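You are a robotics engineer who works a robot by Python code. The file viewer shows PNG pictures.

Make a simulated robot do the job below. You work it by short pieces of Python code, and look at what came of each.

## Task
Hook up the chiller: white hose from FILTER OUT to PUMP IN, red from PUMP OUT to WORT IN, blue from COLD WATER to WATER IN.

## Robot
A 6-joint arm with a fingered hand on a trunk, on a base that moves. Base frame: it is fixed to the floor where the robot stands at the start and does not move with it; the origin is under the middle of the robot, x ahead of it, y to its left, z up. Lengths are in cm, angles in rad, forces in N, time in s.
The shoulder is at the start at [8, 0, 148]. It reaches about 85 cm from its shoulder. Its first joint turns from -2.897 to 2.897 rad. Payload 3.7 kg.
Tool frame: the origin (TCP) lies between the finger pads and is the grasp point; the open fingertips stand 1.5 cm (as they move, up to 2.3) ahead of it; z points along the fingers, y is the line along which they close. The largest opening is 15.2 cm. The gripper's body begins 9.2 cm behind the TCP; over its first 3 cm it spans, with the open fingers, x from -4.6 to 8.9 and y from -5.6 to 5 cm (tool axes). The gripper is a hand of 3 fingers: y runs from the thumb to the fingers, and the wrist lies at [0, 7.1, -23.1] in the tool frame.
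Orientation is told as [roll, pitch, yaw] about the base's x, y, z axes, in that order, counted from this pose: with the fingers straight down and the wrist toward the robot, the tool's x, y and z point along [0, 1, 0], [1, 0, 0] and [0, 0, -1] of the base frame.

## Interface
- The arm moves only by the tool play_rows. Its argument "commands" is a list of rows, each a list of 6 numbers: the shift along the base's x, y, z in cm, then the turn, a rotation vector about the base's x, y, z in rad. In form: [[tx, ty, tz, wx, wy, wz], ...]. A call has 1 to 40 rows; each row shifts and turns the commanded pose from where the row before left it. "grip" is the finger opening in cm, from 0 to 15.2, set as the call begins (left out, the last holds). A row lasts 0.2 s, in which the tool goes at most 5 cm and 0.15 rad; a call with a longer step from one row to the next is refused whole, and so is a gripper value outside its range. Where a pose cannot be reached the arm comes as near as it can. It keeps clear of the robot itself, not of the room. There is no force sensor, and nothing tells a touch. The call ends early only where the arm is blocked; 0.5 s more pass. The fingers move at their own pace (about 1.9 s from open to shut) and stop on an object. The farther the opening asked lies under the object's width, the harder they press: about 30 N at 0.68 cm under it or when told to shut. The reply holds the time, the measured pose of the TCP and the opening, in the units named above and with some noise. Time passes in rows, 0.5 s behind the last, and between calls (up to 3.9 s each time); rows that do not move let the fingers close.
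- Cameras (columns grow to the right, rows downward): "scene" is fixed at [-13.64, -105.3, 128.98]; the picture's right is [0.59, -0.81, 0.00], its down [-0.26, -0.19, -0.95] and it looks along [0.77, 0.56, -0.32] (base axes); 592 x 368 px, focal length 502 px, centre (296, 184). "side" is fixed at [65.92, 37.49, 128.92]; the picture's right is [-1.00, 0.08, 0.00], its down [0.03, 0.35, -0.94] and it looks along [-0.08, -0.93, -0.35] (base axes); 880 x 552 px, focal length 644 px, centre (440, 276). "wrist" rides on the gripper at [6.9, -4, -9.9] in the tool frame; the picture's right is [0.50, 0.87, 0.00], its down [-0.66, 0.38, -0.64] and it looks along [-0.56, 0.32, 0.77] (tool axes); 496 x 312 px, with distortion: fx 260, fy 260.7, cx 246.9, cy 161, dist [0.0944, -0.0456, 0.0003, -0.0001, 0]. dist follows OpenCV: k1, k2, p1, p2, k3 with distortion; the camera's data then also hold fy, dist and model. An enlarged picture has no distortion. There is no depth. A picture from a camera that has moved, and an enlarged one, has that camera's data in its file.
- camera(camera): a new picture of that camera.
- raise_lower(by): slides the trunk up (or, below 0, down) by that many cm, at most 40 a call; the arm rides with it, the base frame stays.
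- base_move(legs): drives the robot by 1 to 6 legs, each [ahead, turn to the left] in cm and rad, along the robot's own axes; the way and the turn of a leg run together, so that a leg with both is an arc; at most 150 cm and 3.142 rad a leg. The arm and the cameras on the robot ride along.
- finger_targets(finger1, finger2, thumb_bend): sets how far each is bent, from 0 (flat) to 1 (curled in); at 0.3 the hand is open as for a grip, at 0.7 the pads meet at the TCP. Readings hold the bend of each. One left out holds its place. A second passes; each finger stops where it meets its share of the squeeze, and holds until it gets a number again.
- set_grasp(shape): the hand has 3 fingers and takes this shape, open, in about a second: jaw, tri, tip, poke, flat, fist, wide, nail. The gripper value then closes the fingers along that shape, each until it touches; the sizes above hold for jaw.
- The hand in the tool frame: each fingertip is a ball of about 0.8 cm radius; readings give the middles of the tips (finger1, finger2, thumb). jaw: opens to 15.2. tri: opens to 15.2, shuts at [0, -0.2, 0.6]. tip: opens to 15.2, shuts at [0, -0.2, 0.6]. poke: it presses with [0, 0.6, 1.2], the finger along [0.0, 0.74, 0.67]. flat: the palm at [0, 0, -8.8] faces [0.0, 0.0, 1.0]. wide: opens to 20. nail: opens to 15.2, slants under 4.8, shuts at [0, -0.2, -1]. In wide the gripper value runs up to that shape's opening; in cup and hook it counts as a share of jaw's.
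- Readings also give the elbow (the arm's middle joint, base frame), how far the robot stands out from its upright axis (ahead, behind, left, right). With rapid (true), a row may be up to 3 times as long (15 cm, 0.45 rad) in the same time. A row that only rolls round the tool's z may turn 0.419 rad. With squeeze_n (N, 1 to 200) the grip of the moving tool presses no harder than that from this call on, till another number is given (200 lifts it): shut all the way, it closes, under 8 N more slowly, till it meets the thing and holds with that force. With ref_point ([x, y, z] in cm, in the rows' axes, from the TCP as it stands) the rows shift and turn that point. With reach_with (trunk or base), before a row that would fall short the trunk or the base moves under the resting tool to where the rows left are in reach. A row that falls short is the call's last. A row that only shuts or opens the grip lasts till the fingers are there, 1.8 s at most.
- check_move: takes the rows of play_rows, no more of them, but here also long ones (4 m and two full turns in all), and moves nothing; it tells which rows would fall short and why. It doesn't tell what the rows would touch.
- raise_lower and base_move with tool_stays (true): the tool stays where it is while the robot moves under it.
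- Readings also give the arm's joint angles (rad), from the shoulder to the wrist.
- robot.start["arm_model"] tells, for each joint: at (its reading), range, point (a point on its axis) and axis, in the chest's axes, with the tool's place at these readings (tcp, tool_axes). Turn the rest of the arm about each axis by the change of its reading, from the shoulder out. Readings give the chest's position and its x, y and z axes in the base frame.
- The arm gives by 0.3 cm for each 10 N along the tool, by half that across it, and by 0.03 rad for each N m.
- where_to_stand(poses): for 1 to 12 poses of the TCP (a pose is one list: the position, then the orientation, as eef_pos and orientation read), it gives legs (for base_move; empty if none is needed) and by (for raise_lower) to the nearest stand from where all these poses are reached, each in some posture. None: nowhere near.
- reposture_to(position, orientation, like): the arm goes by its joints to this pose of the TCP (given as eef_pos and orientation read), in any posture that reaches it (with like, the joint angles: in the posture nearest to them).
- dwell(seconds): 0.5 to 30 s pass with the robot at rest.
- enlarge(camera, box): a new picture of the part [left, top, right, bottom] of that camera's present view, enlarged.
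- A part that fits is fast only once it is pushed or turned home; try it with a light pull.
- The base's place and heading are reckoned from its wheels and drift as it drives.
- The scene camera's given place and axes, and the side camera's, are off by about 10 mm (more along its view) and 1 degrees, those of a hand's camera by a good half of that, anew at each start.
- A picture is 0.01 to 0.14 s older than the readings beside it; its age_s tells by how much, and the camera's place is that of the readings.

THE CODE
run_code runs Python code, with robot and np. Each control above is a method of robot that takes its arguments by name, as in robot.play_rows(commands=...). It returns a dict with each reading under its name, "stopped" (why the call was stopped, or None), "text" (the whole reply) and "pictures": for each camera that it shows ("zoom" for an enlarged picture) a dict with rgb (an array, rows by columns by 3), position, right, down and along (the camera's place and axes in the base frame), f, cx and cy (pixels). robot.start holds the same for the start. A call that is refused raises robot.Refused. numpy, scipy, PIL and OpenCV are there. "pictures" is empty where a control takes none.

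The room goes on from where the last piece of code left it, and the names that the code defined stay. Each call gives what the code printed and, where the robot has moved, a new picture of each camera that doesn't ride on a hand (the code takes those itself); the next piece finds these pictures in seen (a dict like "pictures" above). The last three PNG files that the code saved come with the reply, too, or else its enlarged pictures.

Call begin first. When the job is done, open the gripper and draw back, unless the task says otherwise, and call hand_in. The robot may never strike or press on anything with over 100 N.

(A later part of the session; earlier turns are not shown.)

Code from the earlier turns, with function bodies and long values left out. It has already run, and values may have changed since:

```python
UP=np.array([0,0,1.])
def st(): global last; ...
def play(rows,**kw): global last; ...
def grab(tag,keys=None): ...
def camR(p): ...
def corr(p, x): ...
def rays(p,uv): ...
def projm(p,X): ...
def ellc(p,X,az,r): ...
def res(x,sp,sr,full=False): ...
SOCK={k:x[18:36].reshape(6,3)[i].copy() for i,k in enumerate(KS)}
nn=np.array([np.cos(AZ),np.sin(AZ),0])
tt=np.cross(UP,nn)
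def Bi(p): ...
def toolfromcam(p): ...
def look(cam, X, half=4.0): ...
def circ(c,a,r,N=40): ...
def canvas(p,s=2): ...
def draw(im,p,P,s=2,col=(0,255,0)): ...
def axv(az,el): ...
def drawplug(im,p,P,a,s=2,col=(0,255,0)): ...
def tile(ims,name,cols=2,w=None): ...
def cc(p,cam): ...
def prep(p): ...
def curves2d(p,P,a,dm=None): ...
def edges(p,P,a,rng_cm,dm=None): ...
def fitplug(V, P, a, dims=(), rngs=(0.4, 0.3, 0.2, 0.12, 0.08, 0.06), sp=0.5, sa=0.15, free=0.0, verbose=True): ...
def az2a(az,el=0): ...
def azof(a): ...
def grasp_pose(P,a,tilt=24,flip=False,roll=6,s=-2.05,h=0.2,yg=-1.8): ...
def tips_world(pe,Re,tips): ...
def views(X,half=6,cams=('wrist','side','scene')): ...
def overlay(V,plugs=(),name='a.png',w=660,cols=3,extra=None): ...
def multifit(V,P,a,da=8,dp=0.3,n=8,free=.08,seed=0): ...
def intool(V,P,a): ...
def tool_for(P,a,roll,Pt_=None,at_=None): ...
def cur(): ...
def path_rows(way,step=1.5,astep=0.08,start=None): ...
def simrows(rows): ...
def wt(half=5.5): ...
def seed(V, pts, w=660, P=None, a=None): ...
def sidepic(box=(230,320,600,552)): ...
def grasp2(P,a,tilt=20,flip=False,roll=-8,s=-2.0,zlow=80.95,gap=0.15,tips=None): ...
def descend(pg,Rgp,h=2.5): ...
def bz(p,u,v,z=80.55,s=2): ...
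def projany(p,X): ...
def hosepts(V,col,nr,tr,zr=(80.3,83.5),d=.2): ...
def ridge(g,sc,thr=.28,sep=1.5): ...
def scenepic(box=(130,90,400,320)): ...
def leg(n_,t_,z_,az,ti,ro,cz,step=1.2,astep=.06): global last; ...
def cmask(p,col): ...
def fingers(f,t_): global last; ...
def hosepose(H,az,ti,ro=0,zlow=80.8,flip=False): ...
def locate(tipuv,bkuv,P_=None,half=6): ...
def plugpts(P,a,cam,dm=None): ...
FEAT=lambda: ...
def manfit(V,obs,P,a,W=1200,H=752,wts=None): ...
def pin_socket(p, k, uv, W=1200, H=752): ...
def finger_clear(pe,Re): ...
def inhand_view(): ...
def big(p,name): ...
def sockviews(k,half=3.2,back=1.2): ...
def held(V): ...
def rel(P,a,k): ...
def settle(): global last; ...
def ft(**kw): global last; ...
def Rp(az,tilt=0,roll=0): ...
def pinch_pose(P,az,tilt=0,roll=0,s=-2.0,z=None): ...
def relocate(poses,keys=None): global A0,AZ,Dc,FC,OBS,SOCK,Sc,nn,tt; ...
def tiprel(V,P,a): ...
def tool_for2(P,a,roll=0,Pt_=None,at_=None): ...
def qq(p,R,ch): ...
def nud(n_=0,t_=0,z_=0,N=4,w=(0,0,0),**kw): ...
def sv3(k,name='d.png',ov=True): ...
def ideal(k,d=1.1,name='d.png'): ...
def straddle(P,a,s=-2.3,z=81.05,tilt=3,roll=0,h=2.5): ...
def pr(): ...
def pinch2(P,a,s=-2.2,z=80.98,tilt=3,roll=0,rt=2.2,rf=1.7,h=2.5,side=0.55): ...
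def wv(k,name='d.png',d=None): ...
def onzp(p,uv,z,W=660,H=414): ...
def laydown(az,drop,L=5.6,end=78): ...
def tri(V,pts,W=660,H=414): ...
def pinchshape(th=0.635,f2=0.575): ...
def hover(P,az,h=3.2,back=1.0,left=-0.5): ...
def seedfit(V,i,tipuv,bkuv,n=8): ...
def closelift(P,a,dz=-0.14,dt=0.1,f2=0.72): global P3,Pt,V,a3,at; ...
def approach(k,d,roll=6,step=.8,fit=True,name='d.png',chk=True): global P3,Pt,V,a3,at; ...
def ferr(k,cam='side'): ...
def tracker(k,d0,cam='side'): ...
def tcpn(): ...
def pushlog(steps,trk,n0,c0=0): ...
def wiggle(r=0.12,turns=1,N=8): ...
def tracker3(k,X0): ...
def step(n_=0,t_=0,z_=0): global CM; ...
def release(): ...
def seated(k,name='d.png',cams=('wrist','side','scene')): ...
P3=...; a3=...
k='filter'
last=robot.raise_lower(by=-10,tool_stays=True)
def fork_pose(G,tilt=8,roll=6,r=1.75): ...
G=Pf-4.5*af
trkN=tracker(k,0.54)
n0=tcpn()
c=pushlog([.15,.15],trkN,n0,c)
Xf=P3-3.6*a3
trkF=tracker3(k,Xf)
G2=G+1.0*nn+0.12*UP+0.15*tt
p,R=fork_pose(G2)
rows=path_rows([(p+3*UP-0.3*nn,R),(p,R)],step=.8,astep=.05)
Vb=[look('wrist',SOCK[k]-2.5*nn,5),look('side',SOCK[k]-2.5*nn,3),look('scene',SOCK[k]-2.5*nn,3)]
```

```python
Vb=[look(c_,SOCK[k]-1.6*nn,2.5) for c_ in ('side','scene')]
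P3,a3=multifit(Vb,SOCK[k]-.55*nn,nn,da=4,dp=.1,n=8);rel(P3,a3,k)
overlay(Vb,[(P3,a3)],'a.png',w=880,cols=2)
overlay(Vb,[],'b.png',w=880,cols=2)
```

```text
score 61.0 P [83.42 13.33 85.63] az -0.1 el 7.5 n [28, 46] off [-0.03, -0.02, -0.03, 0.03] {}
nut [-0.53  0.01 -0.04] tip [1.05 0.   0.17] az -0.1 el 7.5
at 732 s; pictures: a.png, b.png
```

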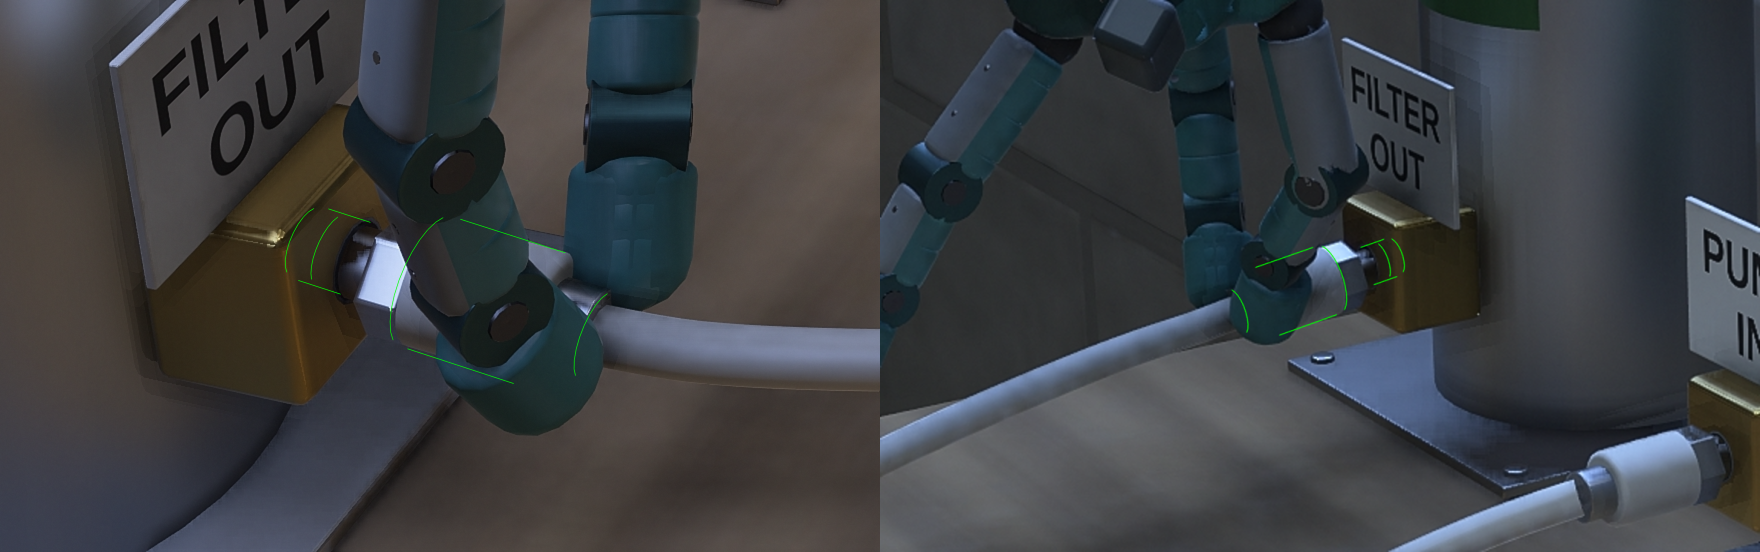

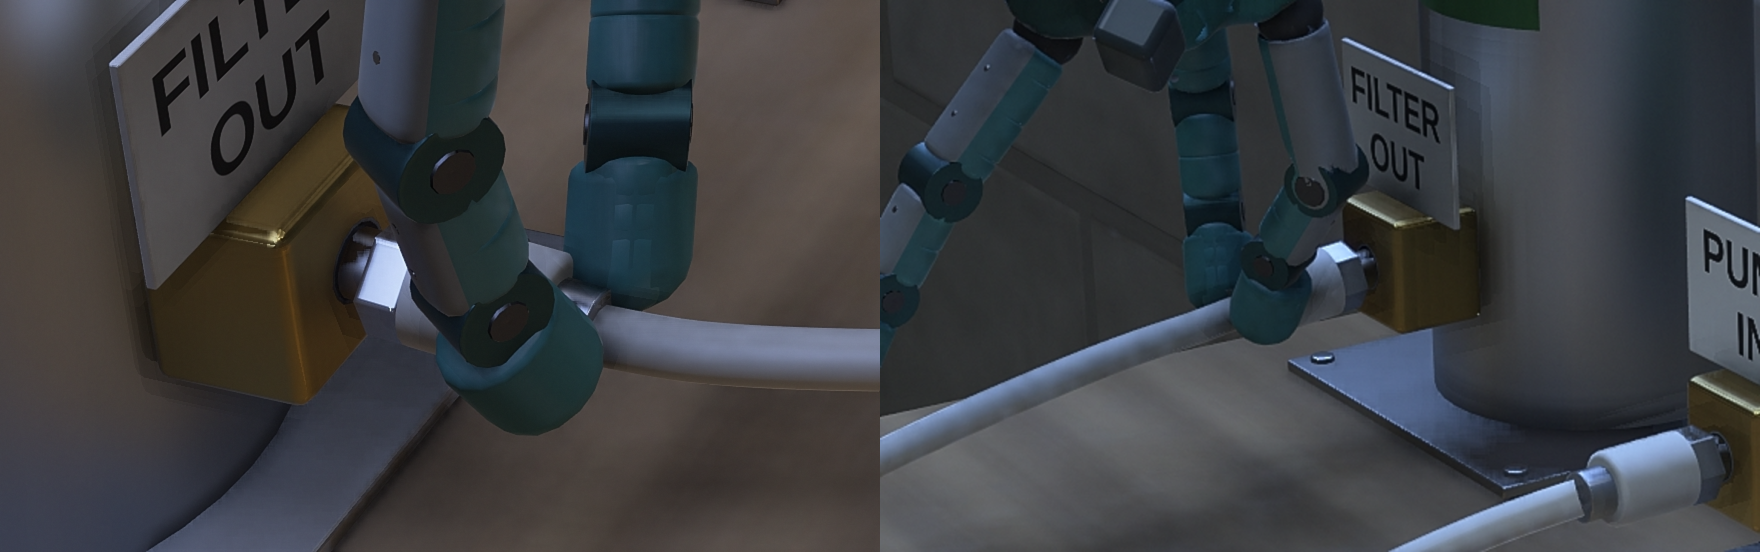

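```python
nud(0,0,0.55,4);pr()
Vb=[look(c_,SOCK[k]-1.6*nn,2.5) for c_ in ('side','scene')]
P3,a3=multifit(Vb,SOCK[k]-.55*nn,nn,da=3,dp=.1,n=6);rel(P3,a3,k)
trk3=tracker3(k,P3-0.35*a3+0.55*UP);CM=np.zeros(3);H0=(Bi(cur()[0])+Bi(st()[0]))/2
step(.2);step(.2);step(.15);pr()
Vb2=[look(c_,SOCK[k]-1.6*nn,2.5) for c_ in ('side','scene')]
P3,a3=multifit(Vb2,SOCK[k]-.5*nn,nn,da=3,dp=.1,n=6);rel(P3,a3,k)
overlay(Vb+Vb2,[],'b.png',w=880,cols=2)
```

```text
bend [0.0, 0.69, 0.65] f2 r 0.56 z 0.98  th r 2.65 z 1.17  gap 2.97 [[-0.49, 0.27, 0.98], [-0.01, -2.65, 1.17]]
score 64.8 P [83.32 13.23 85.57] az 2.8 el 5.2 n [40, 40] off [-0.01, 0.01, 0.02, 0.0] {}
nut [-0.64 -0.09 -0.1 ] tip [ 0.96 -0.01  0.04] az 2.8 el 5.2
cmd [0.2 0.  0. ] hand [ 0.26 -0.06 -0.1 ] plug [-0.05  0.06  0.02] 0.01 [0.83, 0.6]
cmd [0.4 0.  0. ] hand [ 0.34  0.21 -0.05] plug [ 0.34 -0.36 -0.25] 0.13 [0.9, 0.61]
cmd [0.55 0.   0.  ] hand [ 0.29 -0.09 -0.01] plug [-0.07  0.06  0.02] 0.01 [0.84, 0.62]
bend [0.0, 0.67, 0.73] f2 r 0.98 z 1.10  th r 0.19 z 0.27  gap 1.33 [[-0.9, 0.4, 1.1], [-0.04, -0.19, 0.27]]
score 78.5 P [83.28 13.27 85.56] az 2.6 el 5.4 n [31, 66] off [-0.0, -0.01, 0.01, 0.01] {}
nut [-0.67 -0.05 -0.11] tip [0.92 0.02 0.04] az 2.6 el 5.4
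at 736 s; pictures: scene, side, b.png
```

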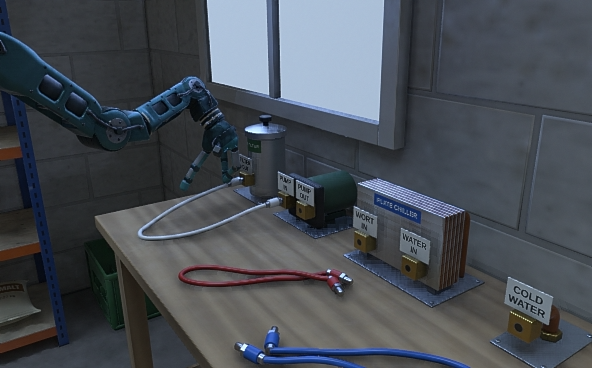

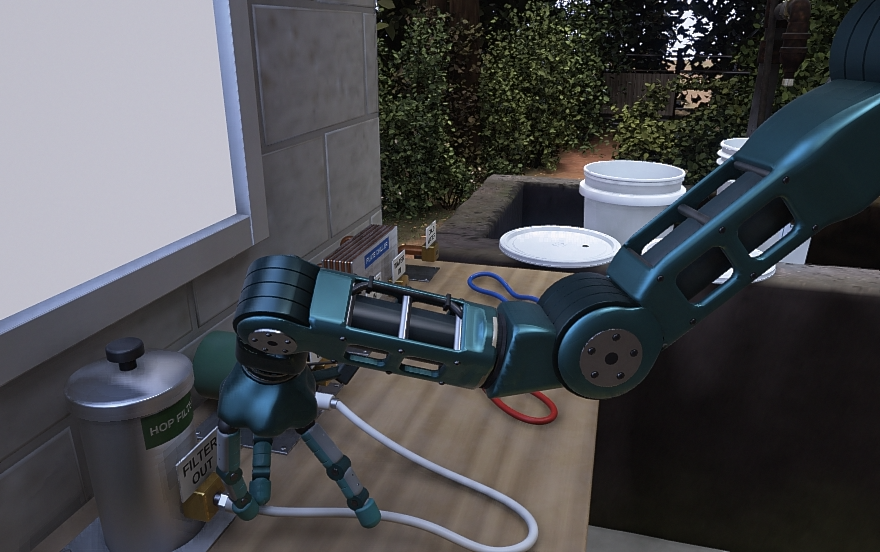

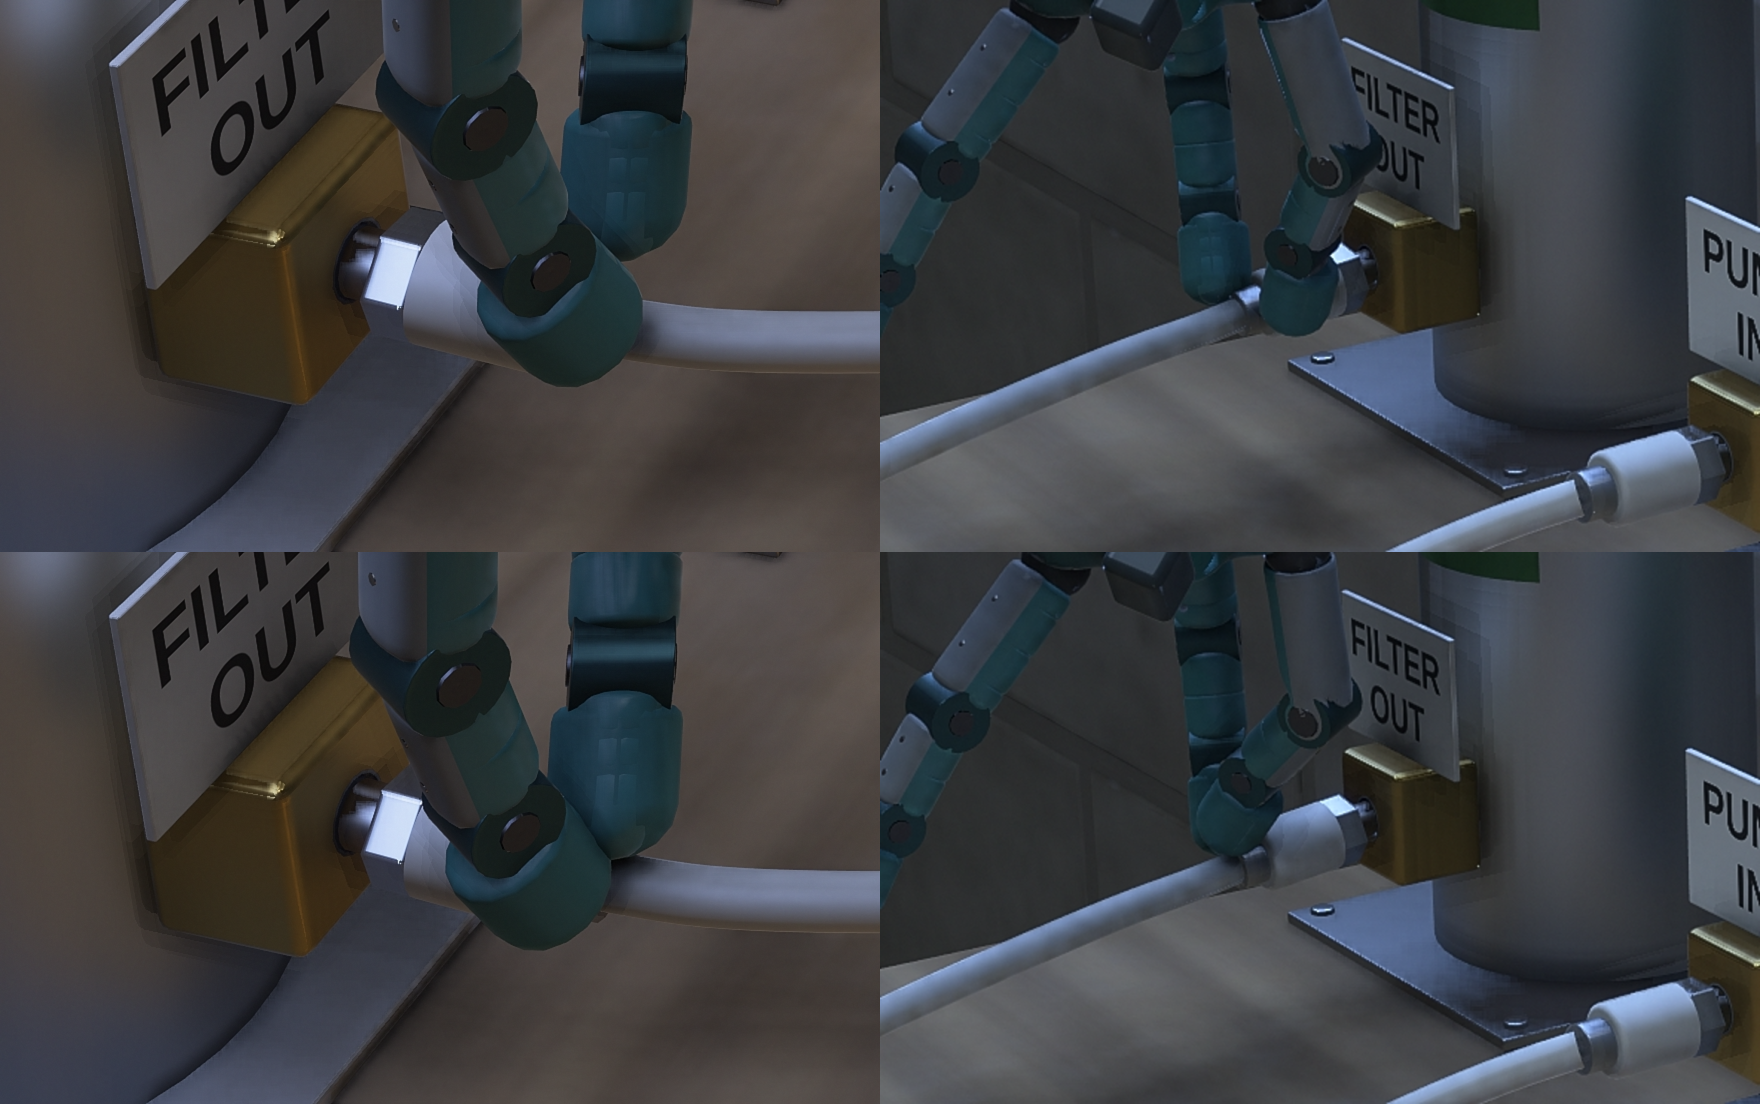

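```python
ft(finger2=0.55,thumb_bend=0.55);settle();nud(-1,0,4,4)
pinchshape()
Vb=[look(c_,SOCK[k]-1.6*nn,2.5) for c_ in ('side','scene')]
P3,a3=multifit(Vb,SOCK[k]-.6*nn,nn,da=3,dp=.1,n=6);rel(P3,a3,k)
overlay(Vb,[],'b.png',w=880,cols=2)
```

```text
bend [0.0, 0.57, 0.63] f2 r 3.33 z 0.53  th r 2.14 z 0.63  gap 4.74 [[-2.89, 1.65, 0.53], [-0.05, -2.14, 0.63]]
score 106.9 P [83.29 13.27 85.5 ] az 1.6 el 3.8 n [47, 78] off [0.0, 0.02, 0.0, -0.03] {}
nut [-0.66 -0.05 -0.17] tip [ 0.93 -0.01 -0.06] az 1.6 el 3.8
at 743 s; pictures: scene, side, b.png
```

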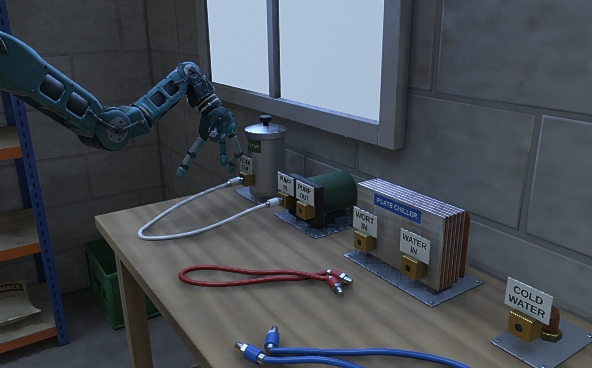

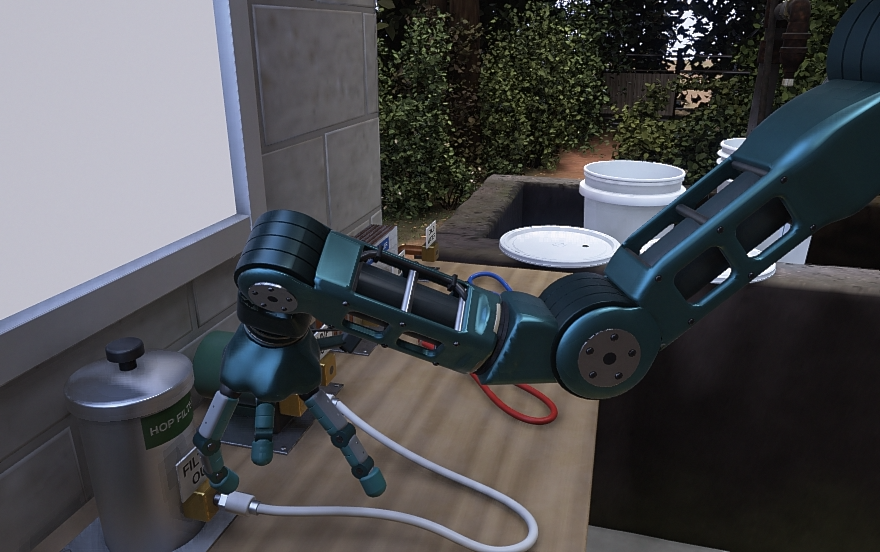

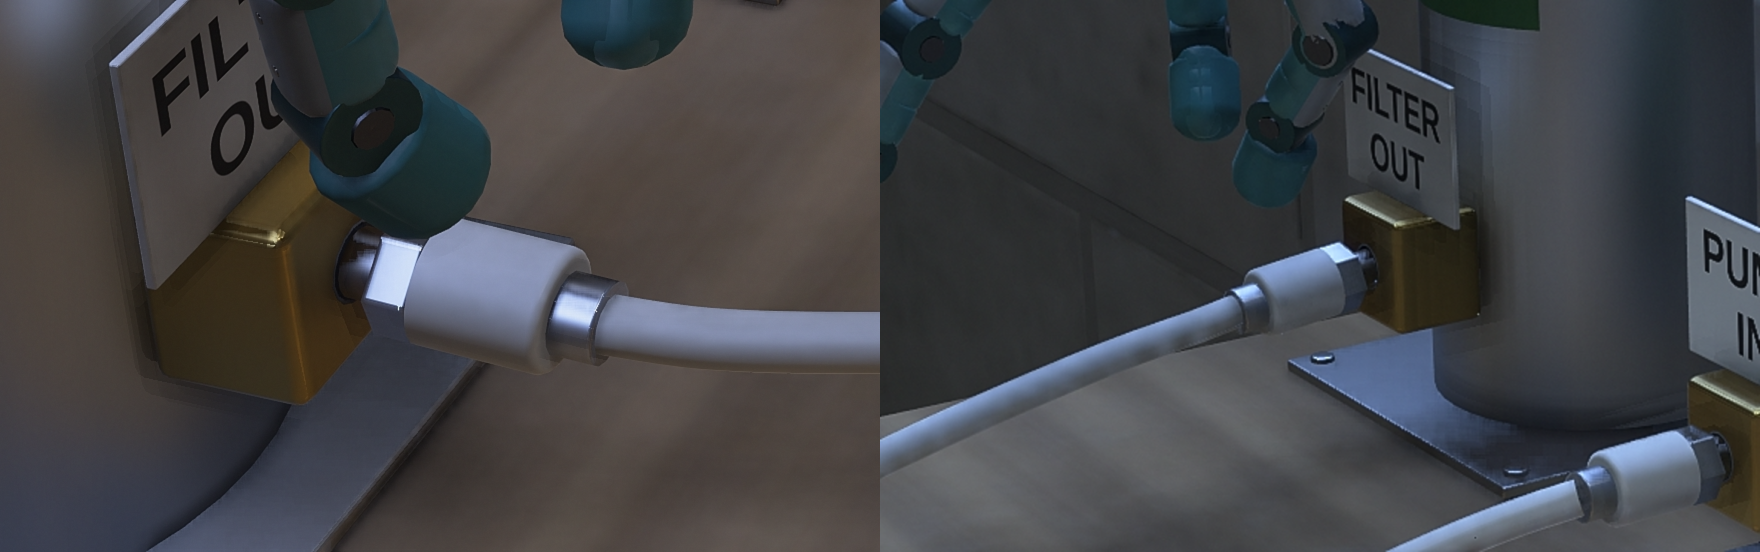

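```python
Xf=P3-3.6*a3;trkF=tracker3(k,Xf);PF0,aF0=P3.copy(),a3.copy()
ah=nn.copy()
zs=(P3-2.45*a3)[2];print(zs)
Ps=P3-2.45*a3+2.45*nn
r_=pinch2(Ps,nn,s=-2.45,z=zs-0.05,tilt=5,roll=6,rt=2.15,rf=1.75)
print(trkF())
Vb=[look('wrist',SOCK[k]-2.5*nn,5),look('side',SOCK[k]-2.5*nn,3),look('scene',SOCK[k]-2.5*nn,3)]
overlay(Vb,[],'a.png',w=880,cols=2)
```

```text
85.33890494652171
sim ok: rows 3 min margin 0.32 elbow z 106.1 q [-0.38  0.8   1.07 -0.63 -1.65 -1.74]
dz -3.4 off [-0.01  0.02  0.06]
[[68.19 14.03 86.22]
 [81.7  16.19 85.81]
 [80.92 11.51 85.17]]
(array([-0.  ,  0.04, -0.  ]), 0.0, [0.96, 0.97])
at 746 s; pictures: scene, side, a.png
```

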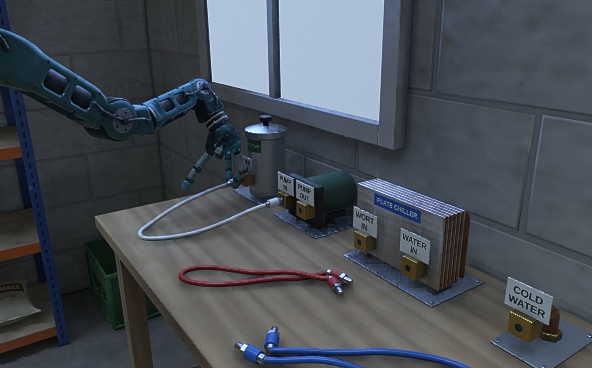

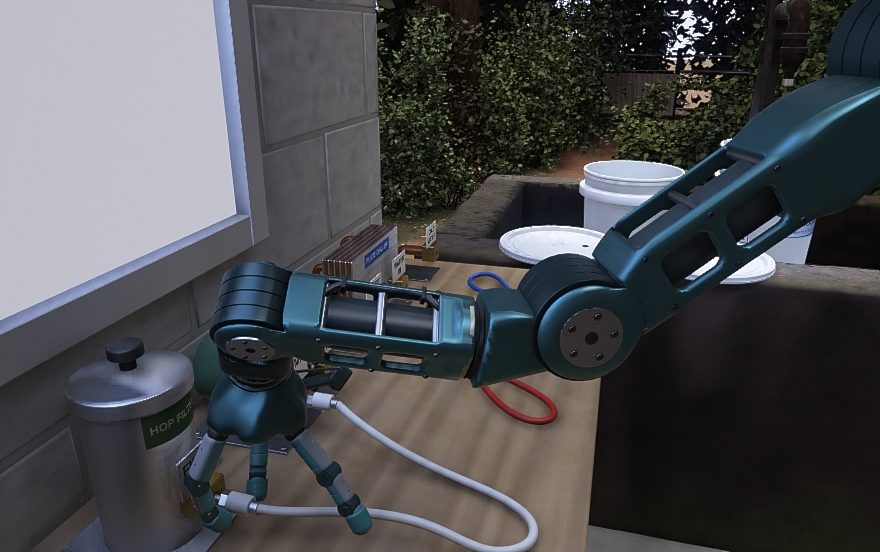

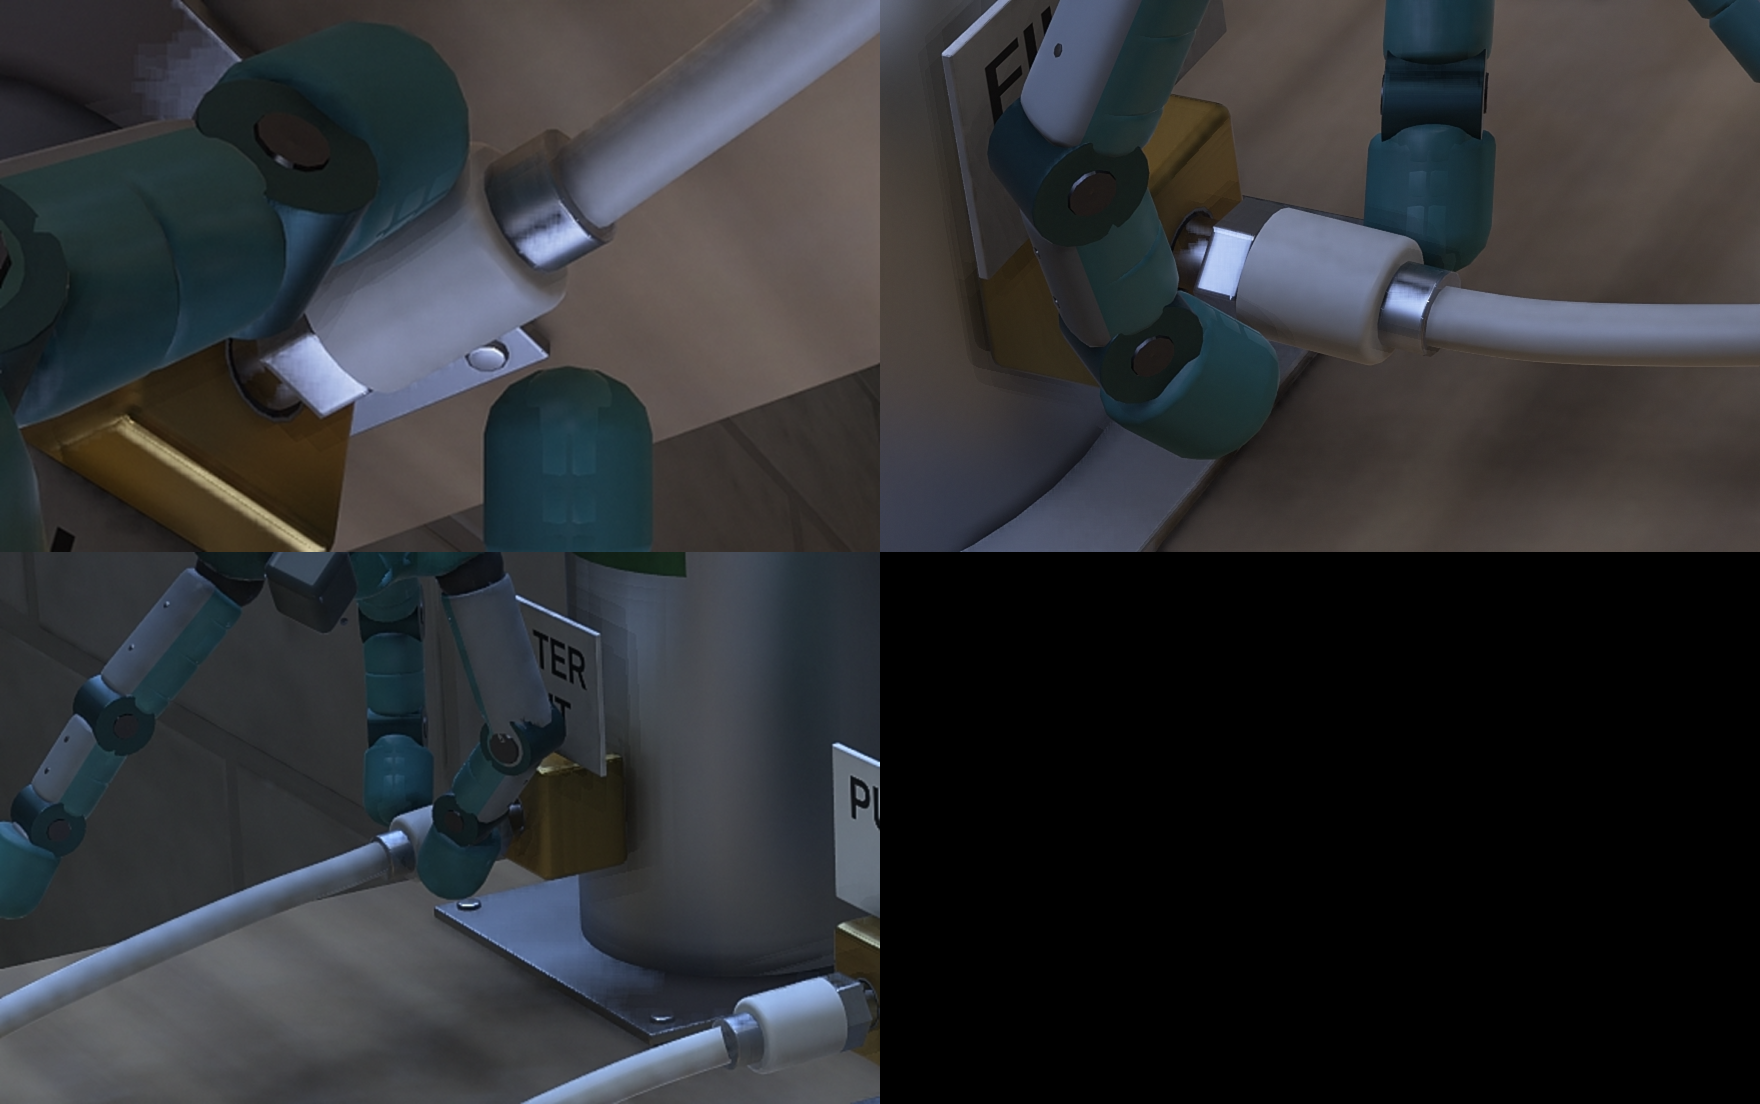

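```python
nud(0,0.08,-0.15,2,squeeze_n=40);print(trkF())
ft(finger2=0.72);pr();settle();pr()
print(tips_world(*cur(),np.array(last['fingertips'])));print(trkF())
Vb=[look('wrist',SOCK[k]-2.5*nn,5),look('side',SOCK[k]-2.5*nn,3),look('scene',SOCK[k]-2.5*nn,3)]
overlay(Vb,[],'a.png',w=880,cols=2)
```

```text
(array([-0.01,  0.14, -0.04]), 0.0, [0.96, 0.97])
bend [0.0, 0.67, 0.62] f2 r 1.31 z 0.79  th r 2.29 z 0.63  gap 3.18 [[-1.11, 0.69, 0.79], [0.0, -2.29, 0.63]]
bend [0.0, 0.67, 0.6] f2 r 1.37 z 0.70  th r 2.27 z 0.37  gap 3.20 [[-1.17, 0.71, 0.7], [-0.05, -2.27, 0.37]]
[[68.27 14.15 85.97]
 [80.69 14.73 85.14]
 [81.01 11.55 85.16]]
(array([-0.02, -0.09, -0.03]), 0.01, [0.93, 0.97])
at 749 s; pictures: scene, side, a.png
```

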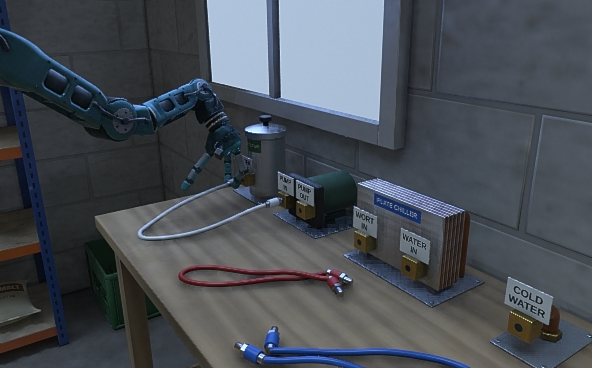

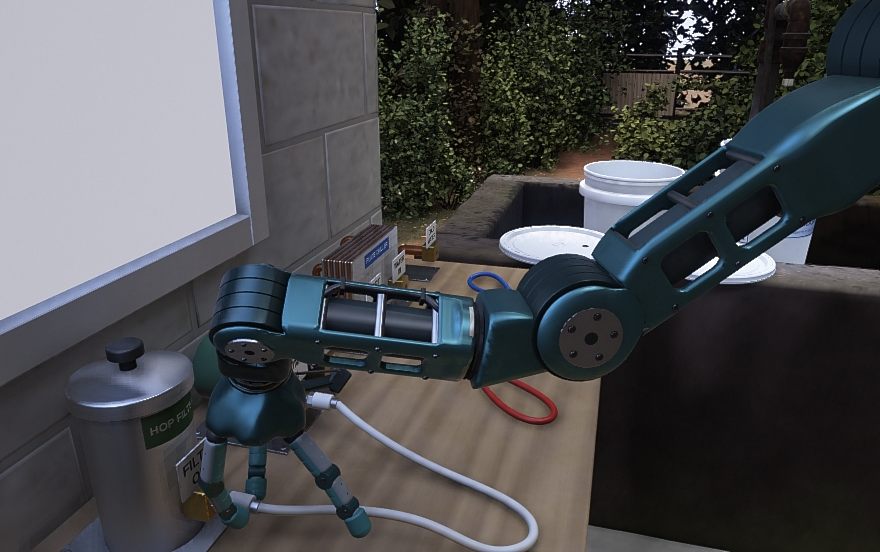

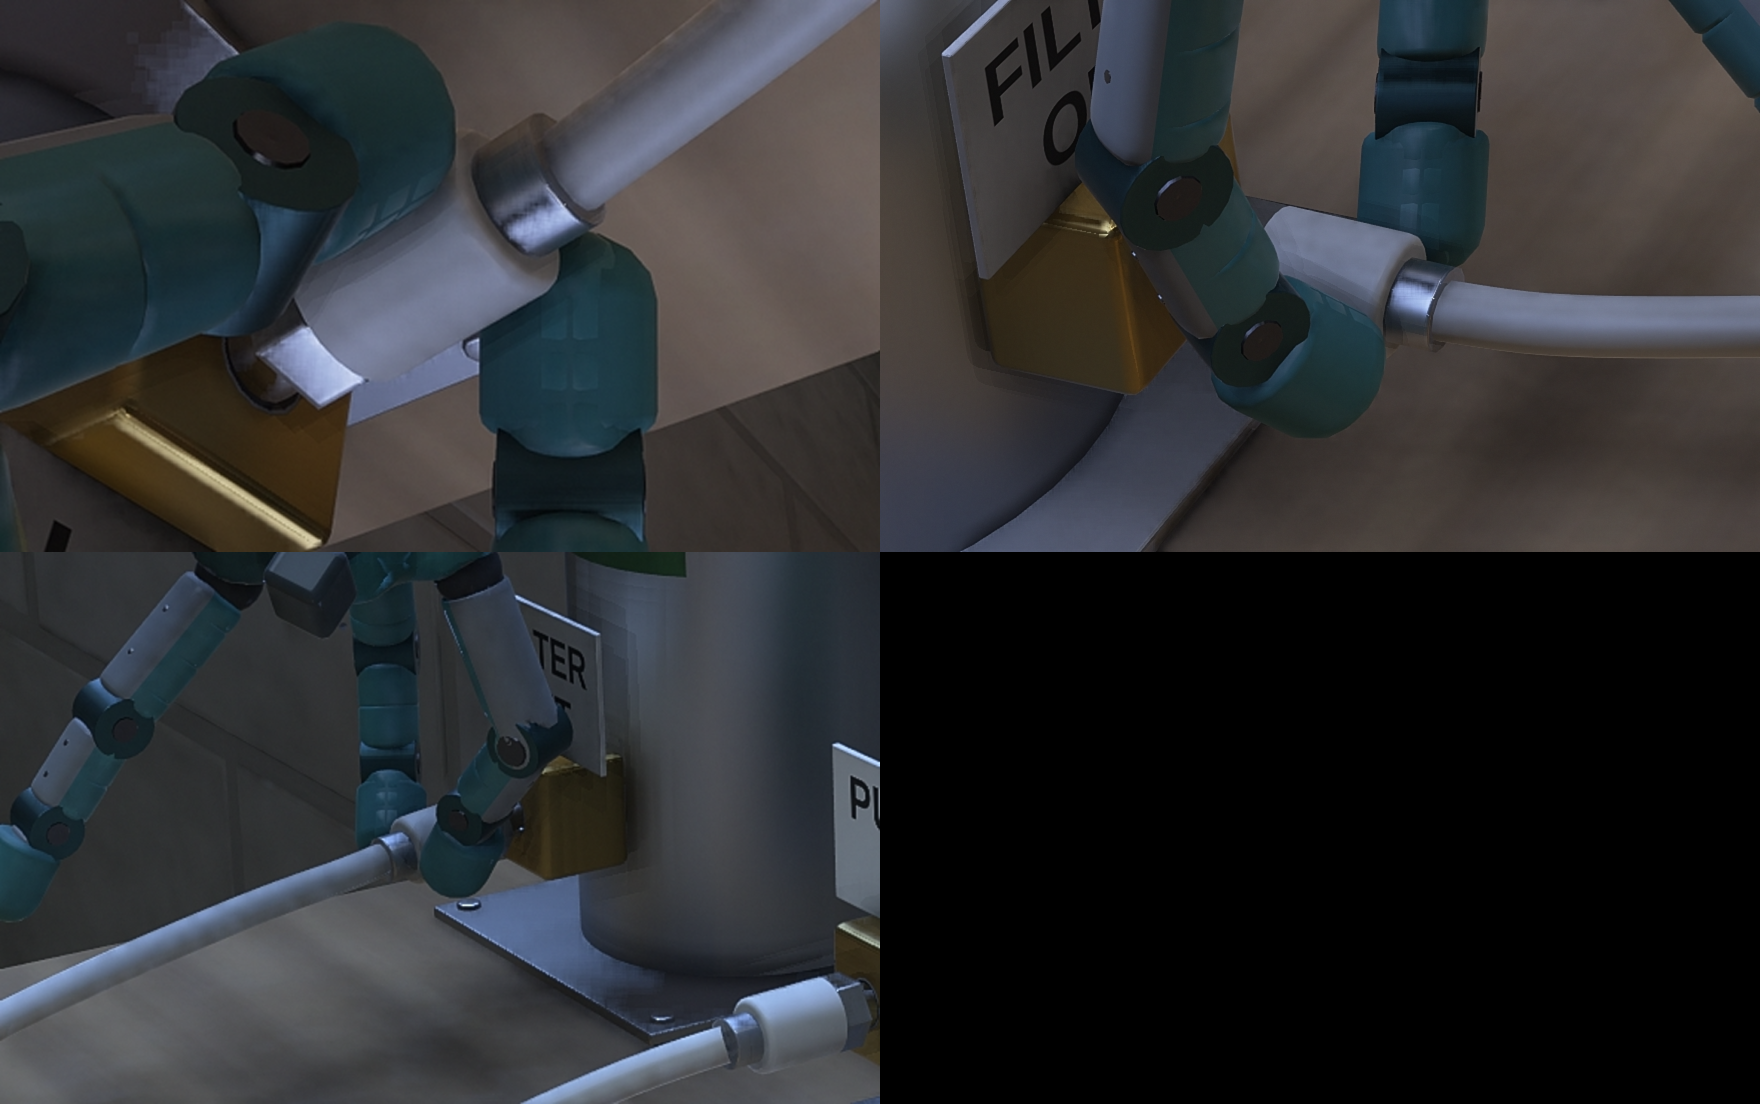

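```python
trk3=trkF;CM=np.zeros(3);H0=(Bi(cur()[0])+Bi(st()[0]))/2
step(0,.15,.2);step(0,.05,.15);pr()
step(.15);step(.15);step(.15);pr()
```

```text
cmd [0.   0.15 0.2 ] hand [-0.04  0.01  0.21] plug [-0.02 -0.15  0.15] 0.02 [0.92, 0.95]
cmd [0.   0.2  0.35] hand [-0.14  0.02  0.41] plug [-0.01 -0.18  0.33] 0.01 [0.9, 0.94]
bend [0.0, 0.67, 0.6] f2 r 1.31 z 0.65  th r 2.34 z 0.43  gap 3.19 [[-1.15, 0.63, 0.65], [0.0, -2.34, 0.43]]
cmd [0.15 0.2  0.35] hand [-0.1   0.03  0.44] plug [-0.02 -0.17  0.37] 0.01 [0.87, 0.95]
cmd [0.3  0.2  0.35] hand [0.15 0.08 0.44] plug [ 0.01 -0.12  0.28] 0.0 [0.89, 0.95]
cmd [0.45 0.2  0.35] hand [0.11 0.12 0.42] plug [0.03 0.03 0.26] 0.0 [0.86, 0.96]
bend [0.0, 0.67, 0.64] f2 r 1.21 z 0.65  th r 2.29 z 0.78  gap 3.10 [[-1.02, 0.65, 0.65], [-0.06, -2.29, 0.78]]
at 753 s; pictures: scene, side, 1861_zoom.png, 1864_zoom.png, 1865_zoom.png
```

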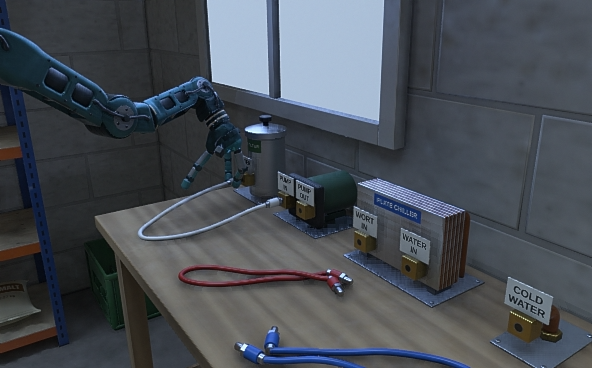

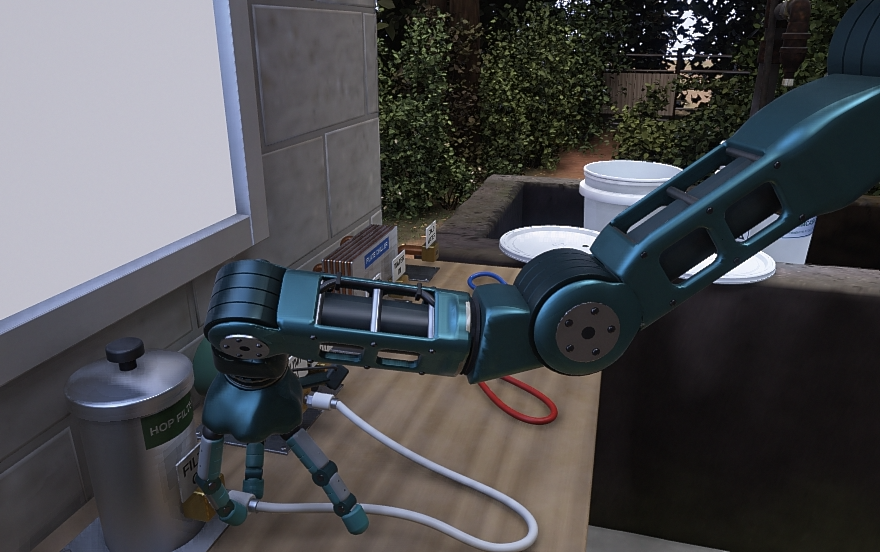

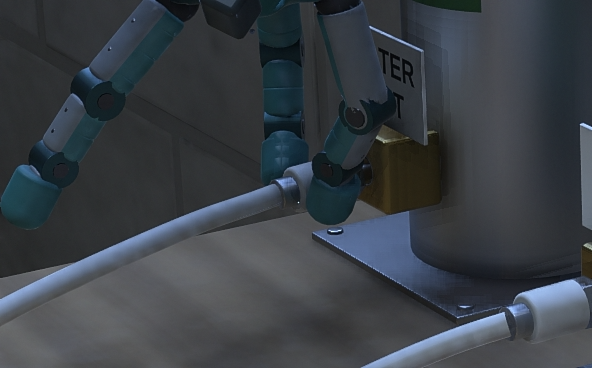

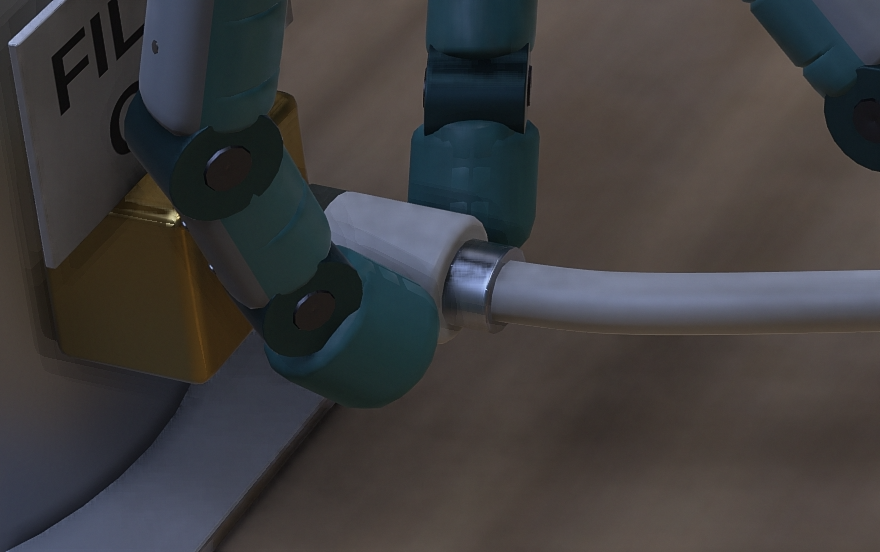

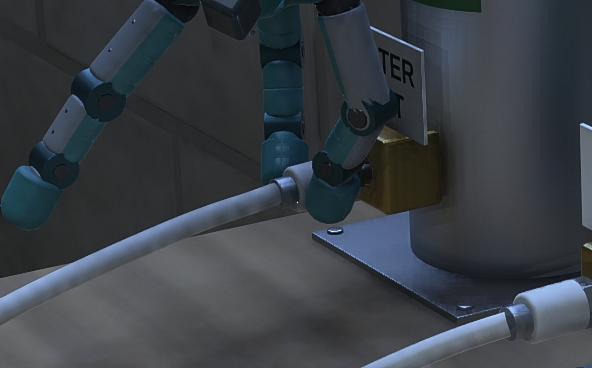

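```python
step(.15,0,.08);step(.15,0,.05);pr()
step(.15);pr()
wiggle(.12);step(0.001);pr()
overlay([look('wrist',SOCK[k]-2.0*nn,4.2)],[],'a.png',w=880,cols=1)
```

```text
cmd [0.6  0.2  0.43] hand [0.18 0.1  0.48] plug [0.04 0.02 0.25] 0.01 [0.87, 0.95]
cmd [0.75 0.2  0.48] hand [0.2  0.09 0.48] plug [0.04 0.02 0.27] 0.01 [0.87, 0.96]
bend [0.0, 0.67, 0.64] f2 r 1.21 z 0.65  th r 2.29 z 0.78  gap 3.10 [[-1.02, 0.65, 0.65], [-0.06, -2.29, 0.78]]
cmd [0.9  0.2  0.48] hand [0.31 0.04 0.39] plug [0.06 0.   0.26] 0.01 [0.88, 0.96]
bend [0.0, 0.67, 0.64] f2 r 1.21 z 0.65  th r 2.29 z 0.78  gap 3.10 [[-1.02, 0.65, 0.65], [-0.06, -2.29, 0.78]]
cmd [0.9  0.2  0.48] hand [0.34 0.1  0.46] plug [ 0.14 -0.01  0.31] 0.01 [0.88, 0.91]
bend [0.0, 0.67, 0.64] f2 r 1.21 z 0.65  th r 2.29 z 0.78  gap 3.10 [[-1.02, 0.65, 0.65], [-0.06, -2.29, 0.78]]
at 757 s; pictures: scene, side, a.png
```

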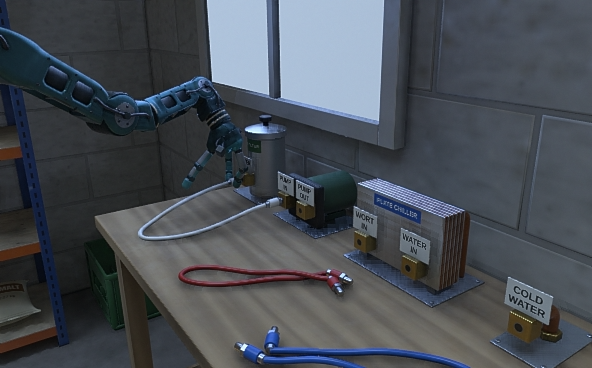

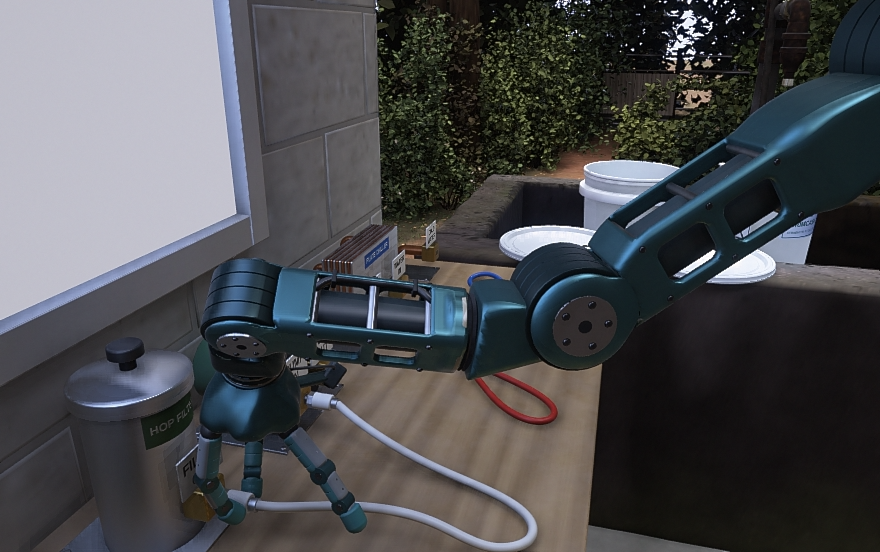

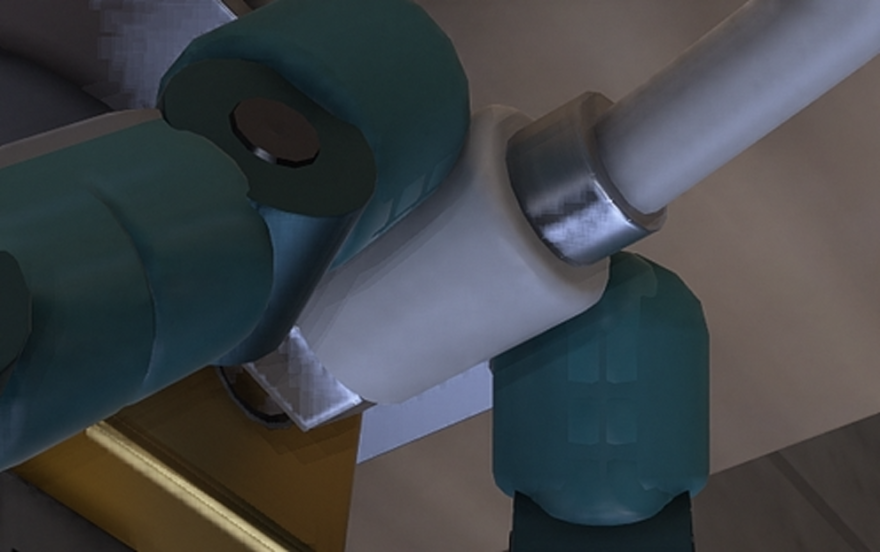

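```python
step(0.08,.12,.08)
for i in range(3):
    wiggle(.18);step(0.001)
pr()
```

```text
cmd [0.98 0.32 0.56] hand [0.37 0.19 0.53] plug [0.13 0.04 0.32] 0.01 [0.87, 0.93]
cmd [0.98 0.32 0.56] hand [0.45 0.16 0.45] plug [0.23 0.09 0.31] 0.0 [0.85, 0.93]
cmd [0.98 0.32 0.56] hand [0.46 0.24 0.58] plug [0.27 0.06 0.38] 0.01 [0.82, 0.93]
cmd [0.98 0.32 0.56] hand [0.49 0.25 0.58] plug [0.29 0.08 0.37] 0.0 [0.82, 0.93]
bend [0.0, 0.67, 0.64] f2 r 1.21 z 0.65  th r 2.29 z 0.78  gap 3.10 [[-1.02, 0.65, 0.65], [-0.06, -2.29, 0.78]]
at 766 s; pictures: scene, side, 1900_zoom.png, 1904_zoom.png, 1905_zoom.png
```

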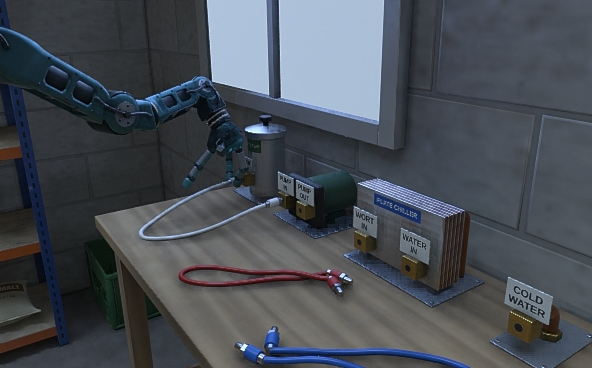

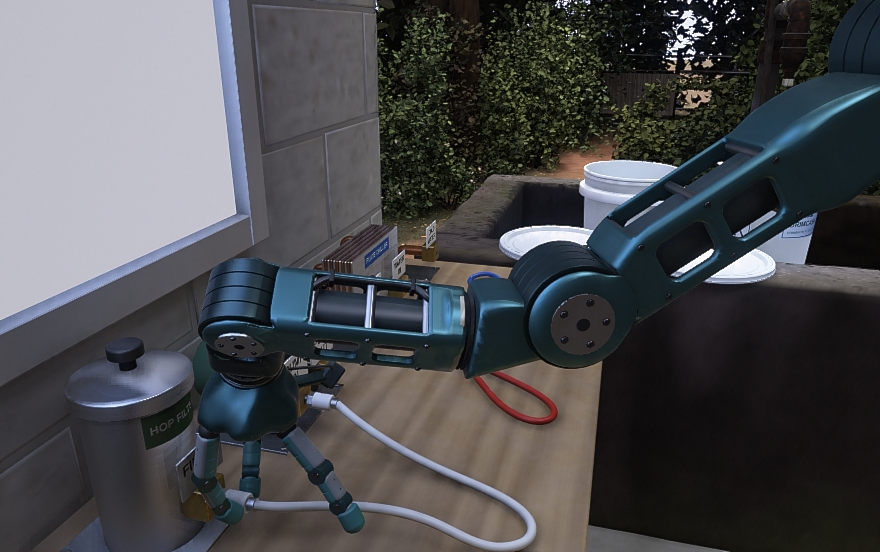

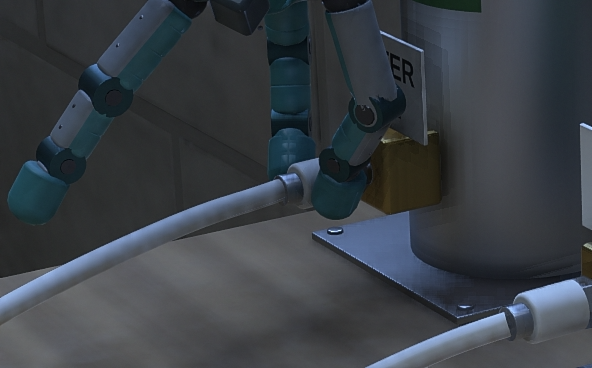

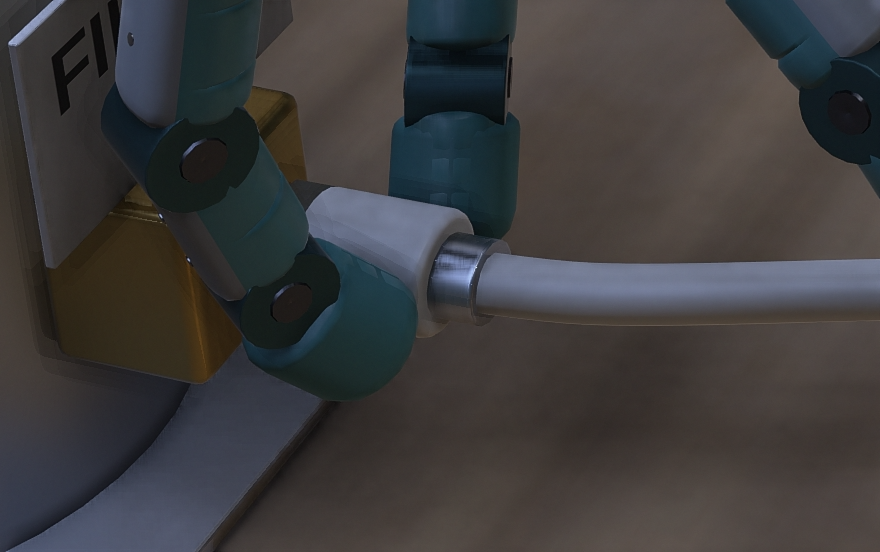

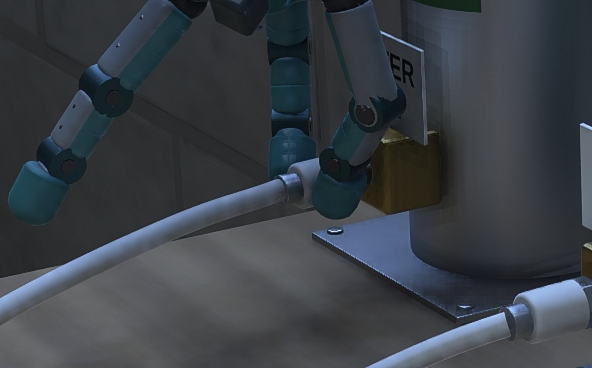

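```python
step(0.15,.0,.02)
for i in range(4):
    wiggle(.2);step(0.001)
pr()
overlay([look('wrist',SOCK[k]-2.0*nn,4.2)],[],'a.png',w=880,cols=1)
```

```text
cmd [1.13 0.32 0.58] hand [0.59 0.09 0.5 ] plug [0.29 0.07 0.37] 0.01 [0.81, 0.93]
cmd [1.13 0.32 0.58] hand [0.67 0.16 0.53] plug [0.36 0.08 0.38] 0.01 [0.81, 0.91]
cmd [1.14 0.32 0.58] hand [0.71 0.19 0.56] plug [0.44 0.09 0.35] 0.01 [0.81, 0.94]
cmd [1.14 0.32 0.58] hand [0.76 0.19 0.55] plug [0.49 0.1  0.35] 0.01 [0.82, 0.94]
cmd [1.14 0.32 0.58] hand [0.82 0.13 0.59] plug [0.56 0.12 0.43] 0.01 [0.76, 0.91]
bend [0.0, 0.67, 0.64] f2 r 1.32 z 0.65  th r 2.29 z 0.78  gap 3.16 [[-1.13, 0.68, 0.65], [-0.06, -2.29, 0.78]]
at 778 s; pictures: scene, side, a.png
```

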